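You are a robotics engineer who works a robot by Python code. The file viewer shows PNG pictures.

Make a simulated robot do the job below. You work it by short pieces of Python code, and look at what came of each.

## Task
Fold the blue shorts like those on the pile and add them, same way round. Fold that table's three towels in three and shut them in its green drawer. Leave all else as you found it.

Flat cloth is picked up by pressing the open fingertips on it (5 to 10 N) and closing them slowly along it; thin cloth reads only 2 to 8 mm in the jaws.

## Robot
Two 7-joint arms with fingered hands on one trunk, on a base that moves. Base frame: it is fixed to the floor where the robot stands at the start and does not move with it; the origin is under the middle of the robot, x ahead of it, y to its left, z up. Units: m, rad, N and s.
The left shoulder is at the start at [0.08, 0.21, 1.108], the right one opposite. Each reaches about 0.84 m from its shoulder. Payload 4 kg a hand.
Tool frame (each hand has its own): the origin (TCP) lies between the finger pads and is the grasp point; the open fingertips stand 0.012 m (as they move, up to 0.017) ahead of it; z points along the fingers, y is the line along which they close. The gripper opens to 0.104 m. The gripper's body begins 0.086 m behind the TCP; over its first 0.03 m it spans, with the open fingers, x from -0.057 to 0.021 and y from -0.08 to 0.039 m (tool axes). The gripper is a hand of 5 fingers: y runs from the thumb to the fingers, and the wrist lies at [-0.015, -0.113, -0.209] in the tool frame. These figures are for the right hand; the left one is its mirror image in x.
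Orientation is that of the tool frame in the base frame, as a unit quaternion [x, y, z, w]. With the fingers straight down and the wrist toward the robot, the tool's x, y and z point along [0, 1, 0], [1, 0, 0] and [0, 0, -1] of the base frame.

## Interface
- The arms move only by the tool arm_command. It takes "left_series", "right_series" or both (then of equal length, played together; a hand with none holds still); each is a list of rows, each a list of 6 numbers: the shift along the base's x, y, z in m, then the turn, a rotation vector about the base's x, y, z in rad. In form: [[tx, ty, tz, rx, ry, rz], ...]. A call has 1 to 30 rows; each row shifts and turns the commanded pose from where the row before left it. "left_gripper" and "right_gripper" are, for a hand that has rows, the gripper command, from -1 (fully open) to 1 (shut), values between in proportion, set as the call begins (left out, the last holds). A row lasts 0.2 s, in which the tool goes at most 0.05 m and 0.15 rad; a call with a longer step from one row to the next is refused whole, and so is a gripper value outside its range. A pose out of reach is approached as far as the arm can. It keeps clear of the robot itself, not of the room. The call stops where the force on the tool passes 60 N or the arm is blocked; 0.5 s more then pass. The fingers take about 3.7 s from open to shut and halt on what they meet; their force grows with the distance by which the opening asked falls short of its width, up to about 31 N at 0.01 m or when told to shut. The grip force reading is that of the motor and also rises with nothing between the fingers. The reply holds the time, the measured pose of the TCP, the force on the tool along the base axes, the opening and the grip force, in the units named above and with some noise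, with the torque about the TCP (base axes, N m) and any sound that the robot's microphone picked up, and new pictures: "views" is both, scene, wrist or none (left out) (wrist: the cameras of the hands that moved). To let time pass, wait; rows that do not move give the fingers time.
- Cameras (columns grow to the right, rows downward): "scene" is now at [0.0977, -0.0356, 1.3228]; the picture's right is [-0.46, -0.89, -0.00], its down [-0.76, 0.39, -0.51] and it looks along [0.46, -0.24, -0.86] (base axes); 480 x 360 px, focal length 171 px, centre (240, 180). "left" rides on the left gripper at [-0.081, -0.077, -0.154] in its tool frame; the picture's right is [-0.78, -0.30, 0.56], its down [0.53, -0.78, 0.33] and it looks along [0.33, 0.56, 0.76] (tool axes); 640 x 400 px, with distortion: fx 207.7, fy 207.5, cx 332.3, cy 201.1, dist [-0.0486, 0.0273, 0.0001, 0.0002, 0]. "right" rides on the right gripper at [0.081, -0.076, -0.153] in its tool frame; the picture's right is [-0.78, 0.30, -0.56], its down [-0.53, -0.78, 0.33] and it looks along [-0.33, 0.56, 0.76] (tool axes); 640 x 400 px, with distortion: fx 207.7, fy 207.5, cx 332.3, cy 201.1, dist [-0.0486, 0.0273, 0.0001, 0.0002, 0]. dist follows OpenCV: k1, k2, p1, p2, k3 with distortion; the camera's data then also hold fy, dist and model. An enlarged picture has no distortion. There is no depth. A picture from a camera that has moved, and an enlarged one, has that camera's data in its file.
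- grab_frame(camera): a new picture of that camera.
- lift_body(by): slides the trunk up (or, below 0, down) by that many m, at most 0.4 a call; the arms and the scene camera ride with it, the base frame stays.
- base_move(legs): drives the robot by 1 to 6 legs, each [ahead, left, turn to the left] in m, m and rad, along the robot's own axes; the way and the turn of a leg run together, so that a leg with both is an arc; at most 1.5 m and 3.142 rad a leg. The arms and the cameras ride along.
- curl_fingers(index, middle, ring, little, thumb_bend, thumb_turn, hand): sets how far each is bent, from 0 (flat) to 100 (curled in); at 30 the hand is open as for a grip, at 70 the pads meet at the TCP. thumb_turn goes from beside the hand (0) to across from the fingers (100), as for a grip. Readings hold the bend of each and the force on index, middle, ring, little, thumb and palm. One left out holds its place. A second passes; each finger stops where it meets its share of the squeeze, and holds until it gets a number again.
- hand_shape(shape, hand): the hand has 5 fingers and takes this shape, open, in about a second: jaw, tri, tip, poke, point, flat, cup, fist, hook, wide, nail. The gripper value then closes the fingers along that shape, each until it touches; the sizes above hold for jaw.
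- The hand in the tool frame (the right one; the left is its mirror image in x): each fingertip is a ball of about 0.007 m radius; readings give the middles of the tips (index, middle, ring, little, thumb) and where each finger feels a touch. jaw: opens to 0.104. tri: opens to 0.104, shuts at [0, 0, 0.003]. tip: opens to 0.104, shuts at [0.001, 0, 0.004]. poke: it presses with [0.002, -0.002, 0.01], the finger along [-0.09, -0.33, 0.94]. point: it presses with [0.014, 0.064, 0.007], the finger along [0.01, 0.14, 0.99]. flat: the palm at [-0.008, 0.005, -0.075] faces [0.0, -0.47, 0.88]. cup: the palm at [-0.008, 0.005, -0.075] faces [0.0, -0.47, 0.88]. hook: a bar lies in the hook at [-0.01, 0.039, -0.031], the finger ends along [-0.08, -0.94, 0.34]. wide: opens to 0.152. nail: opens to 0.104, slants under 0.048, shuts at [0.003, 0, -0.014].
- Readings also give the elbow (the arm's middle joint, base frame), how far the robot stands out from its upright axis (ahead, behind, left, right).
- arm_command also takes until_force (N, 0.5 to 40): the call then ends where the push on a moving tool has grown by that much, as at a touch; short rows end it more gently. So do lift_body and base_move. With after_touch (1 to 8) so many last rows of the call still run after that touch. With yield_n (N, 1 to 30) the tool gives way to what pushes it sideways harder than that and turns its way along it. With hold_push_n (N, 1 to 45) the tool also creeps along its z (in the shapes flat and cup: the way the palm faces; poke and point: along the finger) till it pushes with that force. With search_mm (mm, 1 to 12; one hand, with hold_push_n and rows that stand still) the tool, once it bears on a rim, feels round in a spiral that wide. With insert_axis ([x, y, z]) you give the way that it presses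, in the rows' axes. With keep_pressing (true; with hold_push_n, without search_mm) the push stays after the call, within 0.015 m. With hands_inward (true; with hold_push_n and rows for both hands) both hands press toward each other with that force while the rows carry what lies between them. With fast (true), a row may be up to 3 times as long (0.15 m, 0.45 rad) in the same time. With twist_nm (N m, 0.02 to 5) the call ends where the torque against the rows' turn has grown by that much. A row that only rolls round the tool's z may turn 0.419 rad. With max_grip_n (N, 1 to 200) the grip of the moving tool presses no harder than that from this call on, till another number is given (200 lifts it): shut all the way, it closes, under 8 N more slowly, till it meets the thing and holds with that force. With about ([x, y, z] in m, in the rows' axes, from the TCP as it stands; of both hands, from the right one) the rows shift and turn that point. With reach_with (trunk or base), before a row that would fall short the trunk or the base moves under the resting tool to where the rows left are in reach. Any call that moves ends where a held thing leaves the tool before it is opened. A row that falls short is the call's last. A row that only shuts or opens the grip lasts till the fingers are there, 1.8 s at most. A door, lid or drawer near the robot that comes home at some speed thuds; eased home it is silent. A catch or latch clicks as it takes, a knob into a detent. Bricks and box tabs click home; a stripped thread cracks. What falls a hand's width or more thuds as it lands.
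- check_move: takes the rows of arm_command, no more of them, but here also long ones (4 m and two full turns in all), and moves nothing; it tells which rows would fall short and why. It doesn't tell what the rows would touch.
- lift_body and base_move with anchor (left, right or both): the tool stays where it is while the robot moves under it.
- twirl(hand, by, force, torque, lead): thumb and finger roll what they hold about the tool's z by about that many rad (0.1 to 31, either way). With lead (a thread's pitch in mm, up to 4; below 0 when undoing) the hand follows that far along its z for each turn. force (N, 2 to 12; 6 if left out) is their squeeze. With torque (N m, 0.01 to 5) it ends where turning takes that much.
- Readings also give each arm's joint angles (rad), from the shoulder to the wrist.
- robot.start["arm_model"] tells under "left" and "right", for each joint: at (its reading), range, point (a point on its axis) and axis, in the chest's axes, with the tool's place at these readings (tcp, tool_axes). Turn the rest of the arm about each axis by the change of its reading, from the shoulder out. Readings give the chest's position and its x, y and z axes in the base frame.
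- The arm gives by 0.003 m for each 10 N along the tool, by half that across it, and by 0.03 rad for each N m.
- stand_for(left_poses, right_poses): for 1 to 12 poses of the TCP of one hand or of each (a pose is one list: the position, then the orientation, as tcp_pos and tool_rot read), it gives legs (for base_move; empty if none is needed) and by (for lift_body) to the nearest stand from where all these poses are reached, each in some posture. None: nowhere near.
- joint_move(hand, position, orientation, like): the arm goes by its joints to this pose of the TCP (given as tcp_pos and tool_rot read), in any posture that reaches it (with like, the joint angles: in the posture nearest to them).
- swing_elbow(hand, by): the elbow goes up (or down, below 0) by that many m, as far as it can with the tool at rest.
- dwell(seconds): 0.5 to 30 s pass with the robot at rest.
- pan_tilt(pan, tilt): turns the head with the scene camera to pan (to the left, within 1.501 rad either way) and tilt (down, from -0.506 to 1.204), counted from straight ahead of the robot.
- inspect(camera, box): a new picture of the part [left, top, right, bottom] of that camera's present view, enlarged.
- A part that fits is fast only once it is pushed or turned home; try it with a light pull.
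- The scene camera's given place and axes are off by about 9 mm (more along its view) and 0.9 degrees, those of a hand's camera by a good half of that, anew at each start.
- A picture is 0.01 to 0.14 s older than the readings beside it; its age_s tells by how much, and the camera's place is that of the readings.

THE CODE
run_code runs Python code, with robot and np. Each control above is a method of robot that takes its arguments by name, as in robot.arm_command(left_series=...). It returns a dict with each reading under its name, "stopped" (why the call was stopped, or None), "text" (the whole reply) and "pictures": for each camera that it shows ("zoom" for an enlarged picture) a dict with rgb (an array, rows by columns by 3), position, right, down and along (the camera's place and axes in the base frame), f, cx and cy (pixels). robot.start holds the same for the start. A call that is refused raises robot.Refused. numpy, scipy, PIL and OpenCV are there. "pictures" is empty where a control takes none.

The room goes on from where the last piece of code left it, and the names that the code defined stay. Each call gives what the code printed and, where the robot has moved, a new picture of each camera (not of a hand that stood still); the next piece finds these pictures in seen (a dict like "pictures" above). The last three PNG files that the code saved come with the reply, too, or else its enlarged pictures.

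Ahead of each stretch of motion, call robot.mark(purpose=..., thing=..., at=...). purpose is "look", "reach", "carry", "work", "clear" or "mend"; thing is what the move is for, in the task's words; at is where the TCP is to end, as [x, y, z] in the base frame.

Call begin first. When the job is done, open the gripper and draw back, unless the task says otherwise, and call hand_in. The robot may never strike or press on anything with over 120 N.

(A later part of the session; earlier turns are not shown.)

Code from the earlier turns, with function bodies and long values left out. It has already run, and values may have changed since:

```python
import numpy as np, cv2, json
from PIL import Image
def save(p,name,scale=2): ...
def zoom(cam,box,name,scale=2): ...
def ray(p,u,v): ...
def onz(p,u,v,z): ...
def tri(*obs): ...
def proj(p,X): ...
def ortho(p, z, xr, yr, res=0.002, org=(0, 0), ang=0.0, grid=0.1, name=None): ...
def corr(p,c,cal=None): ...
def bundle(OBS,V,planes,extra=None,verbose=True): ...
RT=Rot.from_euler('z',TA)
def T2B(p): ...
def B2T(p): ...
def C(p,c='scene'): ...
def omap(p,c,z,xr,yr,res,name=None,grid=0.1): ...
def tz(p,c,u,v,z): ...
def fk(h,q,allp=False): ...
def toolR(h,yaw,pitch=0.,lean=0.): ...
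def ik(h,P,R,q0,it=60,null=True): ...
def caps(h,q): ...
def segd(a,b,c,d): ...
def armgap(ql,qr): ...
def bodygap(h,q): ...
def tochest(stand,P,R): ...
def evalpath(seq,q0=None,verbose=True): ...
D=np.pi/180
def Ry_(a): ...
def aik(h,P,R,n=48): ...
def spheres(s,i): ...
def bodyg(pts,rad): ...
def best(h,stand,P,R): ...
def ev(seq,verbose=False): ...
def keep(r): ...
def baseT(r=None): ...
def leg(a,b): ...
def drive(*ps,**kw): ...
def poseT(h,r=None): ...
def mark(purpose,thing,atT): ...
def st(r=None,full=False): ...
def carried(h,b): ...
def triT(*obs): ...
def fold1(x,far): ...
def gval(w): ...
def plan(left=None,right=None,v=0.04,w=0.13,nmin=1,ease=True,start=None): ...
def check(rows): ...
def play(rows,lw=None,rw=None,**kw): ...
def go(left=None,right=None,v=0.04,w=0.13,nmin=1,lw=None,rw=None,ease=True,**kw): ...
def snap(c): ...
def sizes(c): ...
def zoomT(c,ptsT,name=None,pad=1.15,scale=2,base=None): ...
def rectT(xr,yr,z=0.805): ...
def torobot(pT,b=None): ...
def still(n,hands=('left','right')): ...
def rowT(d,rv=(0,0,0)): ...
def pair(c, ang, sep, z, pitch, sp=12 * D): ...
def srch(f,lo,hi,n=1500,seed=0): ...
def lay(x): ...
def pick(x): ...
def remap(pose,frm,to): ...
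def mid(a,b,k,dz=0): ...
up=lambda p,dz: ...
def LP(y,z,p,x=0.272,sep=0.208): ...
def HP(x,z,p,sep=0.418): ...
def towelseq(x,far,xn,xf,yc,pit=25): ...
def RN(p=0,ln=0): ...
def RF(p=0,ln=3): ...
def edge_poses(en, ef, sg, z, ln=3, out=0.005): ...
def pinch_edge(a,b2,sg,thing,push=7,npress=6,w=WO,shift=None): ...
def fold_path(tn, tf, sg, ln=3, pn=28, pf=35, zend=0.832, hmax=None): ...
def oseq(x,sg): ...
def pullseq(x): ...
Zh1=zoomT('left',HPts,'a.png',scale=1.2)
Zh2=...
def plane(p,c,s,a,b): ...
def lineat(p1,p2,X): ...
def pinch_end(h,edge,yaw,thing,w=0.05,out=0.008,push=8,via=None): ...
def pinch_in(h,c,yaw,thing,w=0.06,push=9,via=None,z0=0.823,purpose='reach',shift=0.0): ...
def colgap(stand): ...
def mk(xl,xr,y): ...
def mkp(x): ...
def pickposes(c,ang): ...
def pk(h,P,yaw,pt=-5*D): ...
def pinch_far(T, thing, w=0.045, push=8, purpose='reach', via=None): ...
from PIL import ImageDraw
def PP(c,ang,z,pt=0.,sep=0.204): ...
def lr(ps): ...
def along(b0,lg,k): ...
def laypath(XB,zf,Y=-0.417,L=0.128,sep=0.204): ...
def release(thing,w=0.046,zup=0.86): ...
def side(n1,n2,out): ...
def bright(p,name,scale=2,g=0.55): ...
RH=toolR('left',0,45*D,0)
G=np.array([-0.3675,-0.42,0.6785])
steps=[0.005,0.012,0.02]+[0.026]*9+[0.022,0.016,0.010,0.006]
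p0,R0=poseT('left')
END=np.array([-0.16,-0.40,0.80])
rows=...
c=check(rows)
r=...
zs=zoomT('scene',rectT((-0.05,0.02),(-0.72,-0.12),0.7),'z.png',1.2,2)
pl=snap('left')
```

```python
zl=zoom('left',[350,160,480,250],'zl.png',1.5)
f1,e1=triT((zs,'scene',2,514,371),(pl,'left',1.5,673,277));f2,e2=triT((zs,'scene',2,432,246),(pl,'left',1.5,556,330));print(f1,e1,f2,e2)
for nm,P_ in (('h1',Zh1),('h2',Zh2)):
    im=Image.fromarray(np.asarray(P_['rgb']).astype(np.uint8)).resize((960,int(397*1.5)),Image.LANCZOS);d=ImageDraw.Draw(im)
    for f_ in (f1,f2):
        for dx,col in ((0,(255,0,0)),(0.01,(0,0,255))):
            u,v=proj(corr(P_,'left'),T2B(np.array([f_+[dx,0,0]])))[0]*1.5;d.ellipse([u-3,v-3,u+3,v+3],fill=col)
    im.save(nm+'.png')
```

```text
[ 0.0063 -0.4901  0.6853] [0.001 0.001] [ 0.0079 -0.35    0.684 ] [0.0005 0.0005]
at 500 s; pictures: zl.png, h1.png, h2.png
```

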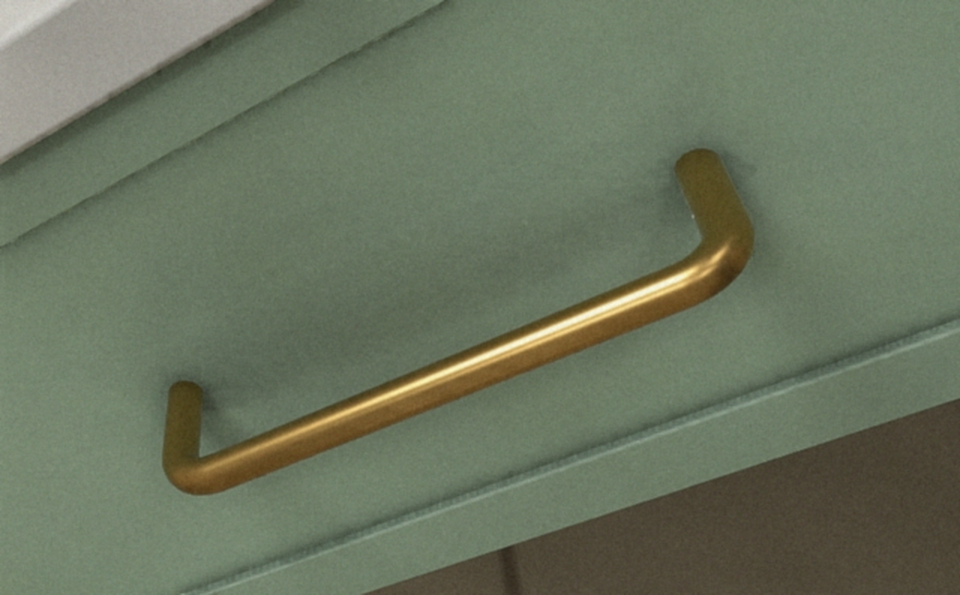

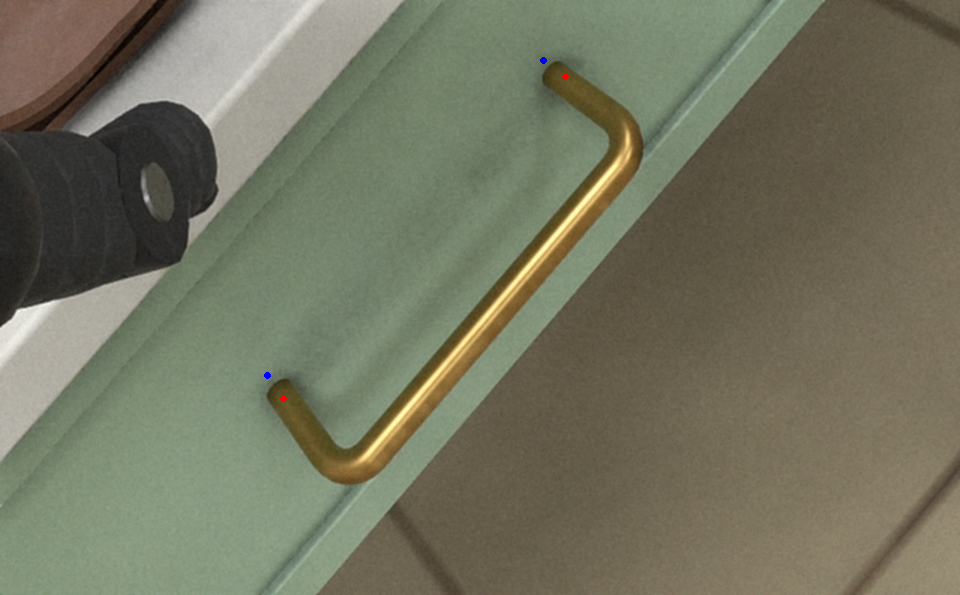

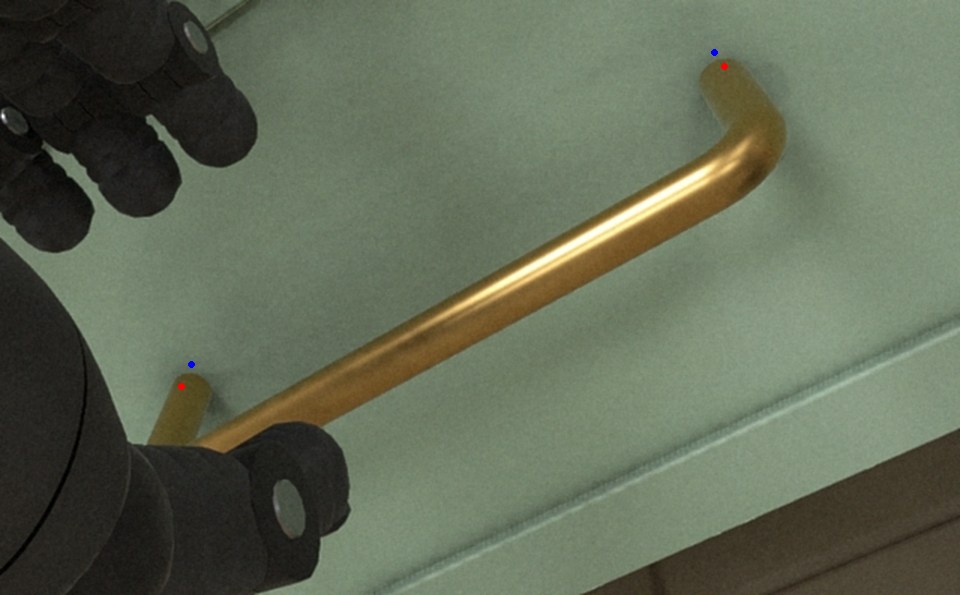

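```python
L_=(np.array([-0.24,-0.40,0.87]),toolR('left',28*D,24*D));R_=(np.array([-0.03,-0.50,0.95]),poseT('right')[1])
rows=plan(left=[L_],right=[R_],v=0.02,nmin=7);c=check(rows)
if 'every row is in reach' in c['text']:
    mark('clear','hands, job done',L_[0]);r=play(rows,lw=0.104,rw=0.104)
st()
p=snap('scene');save(p,'s.png',2)
```

```text
check: 7 rows; every row is in reach
left fingertips at the last pose, as now bent (base frame): [[0.162, -0.385, 0.876], [0.156, -0.369, 0.876], [0.15, -0.353, 0.88], [0.143, -0.339, 0.892], [0.12, -0.392, 0.858]]
right fingertips at the last pose, as now bent (base frame): [[0.336, -0.492, 0.956], [0.351, -0.5, 0.956], [0.366, -0.507, 0.96], [0.379, -0.516, 0.972], [0.315, -0.546, 0.938]]
t 502.2 stopped None baseT [-0.2715 -0.8168  1.227 ] chest z 1.2049
  left posT [-0.2394 -0.4001  0.8706] z [ 0.36  0.19 -0.91] y [0.81 0.43 0.41] F [ 0.3  2.  -1.2] w 0.0949 gf 0.1 ff [0.0, 0.0, 0.0, 0.0, 0.0, 0.1] elbz 0.921
  right posT [-0.03   -0.5007  0.9501] z [ 0.09  0.29 -0.95] y [0.29 0.91 0.31] F [ 1.1  1.2 -0.2] w 0.097 gf 0.0 ff [0.1, 0.1, 0.0, 0.0, 0.0, 0.0] elbz 0.915
  >> ["left joints allow a turn about the tool's z of: [4.887, -0.349]", "right joints allow a turn about the tool's z of: [0.873, -1.396]"]
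at 503 s; pictures: scene, right, left, s.png
```

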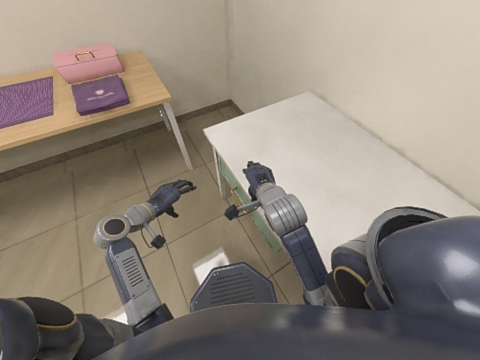

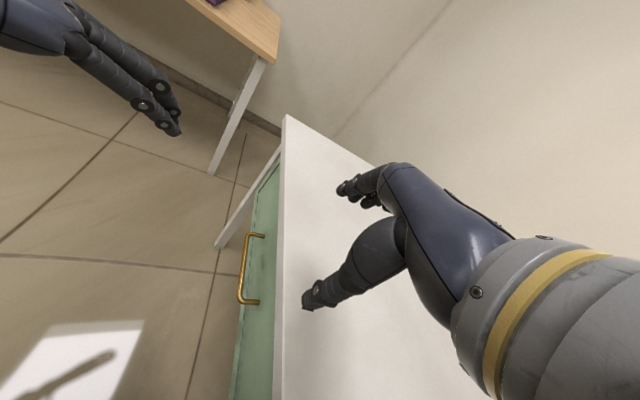

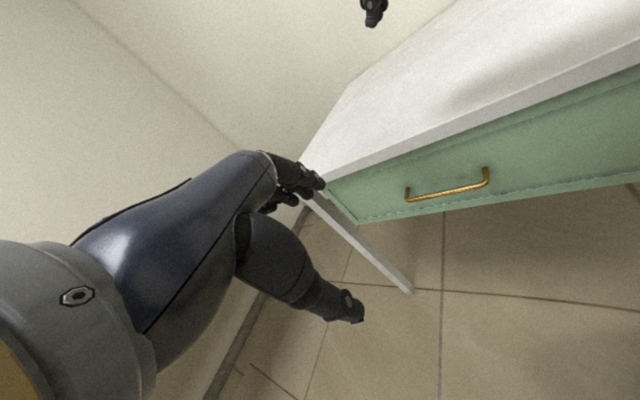

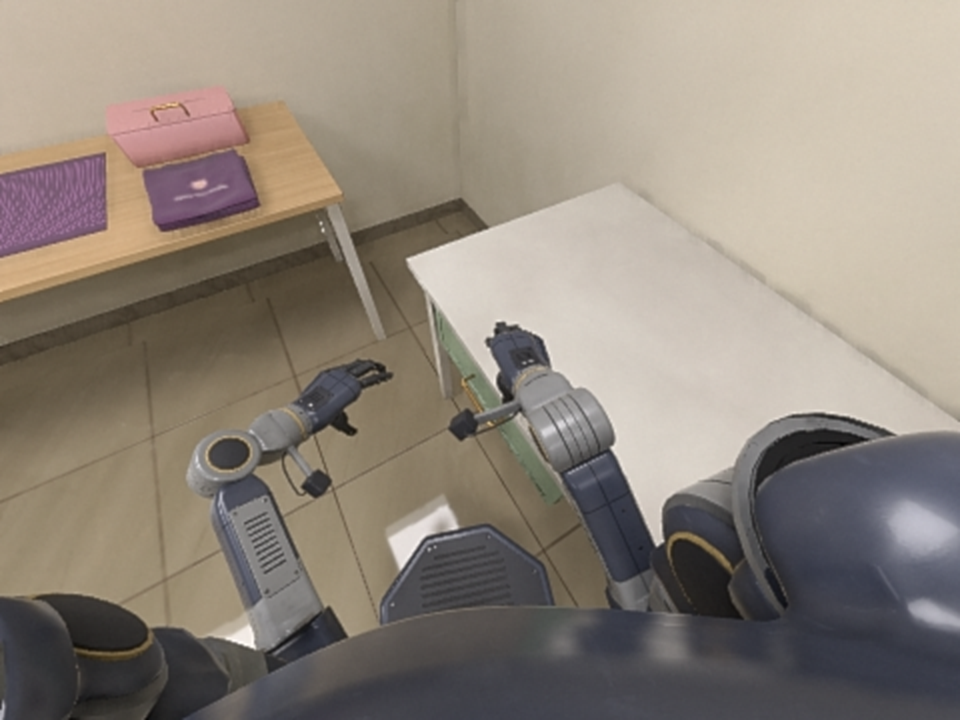

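Request:
hand_in()

```text
Handed in.
```

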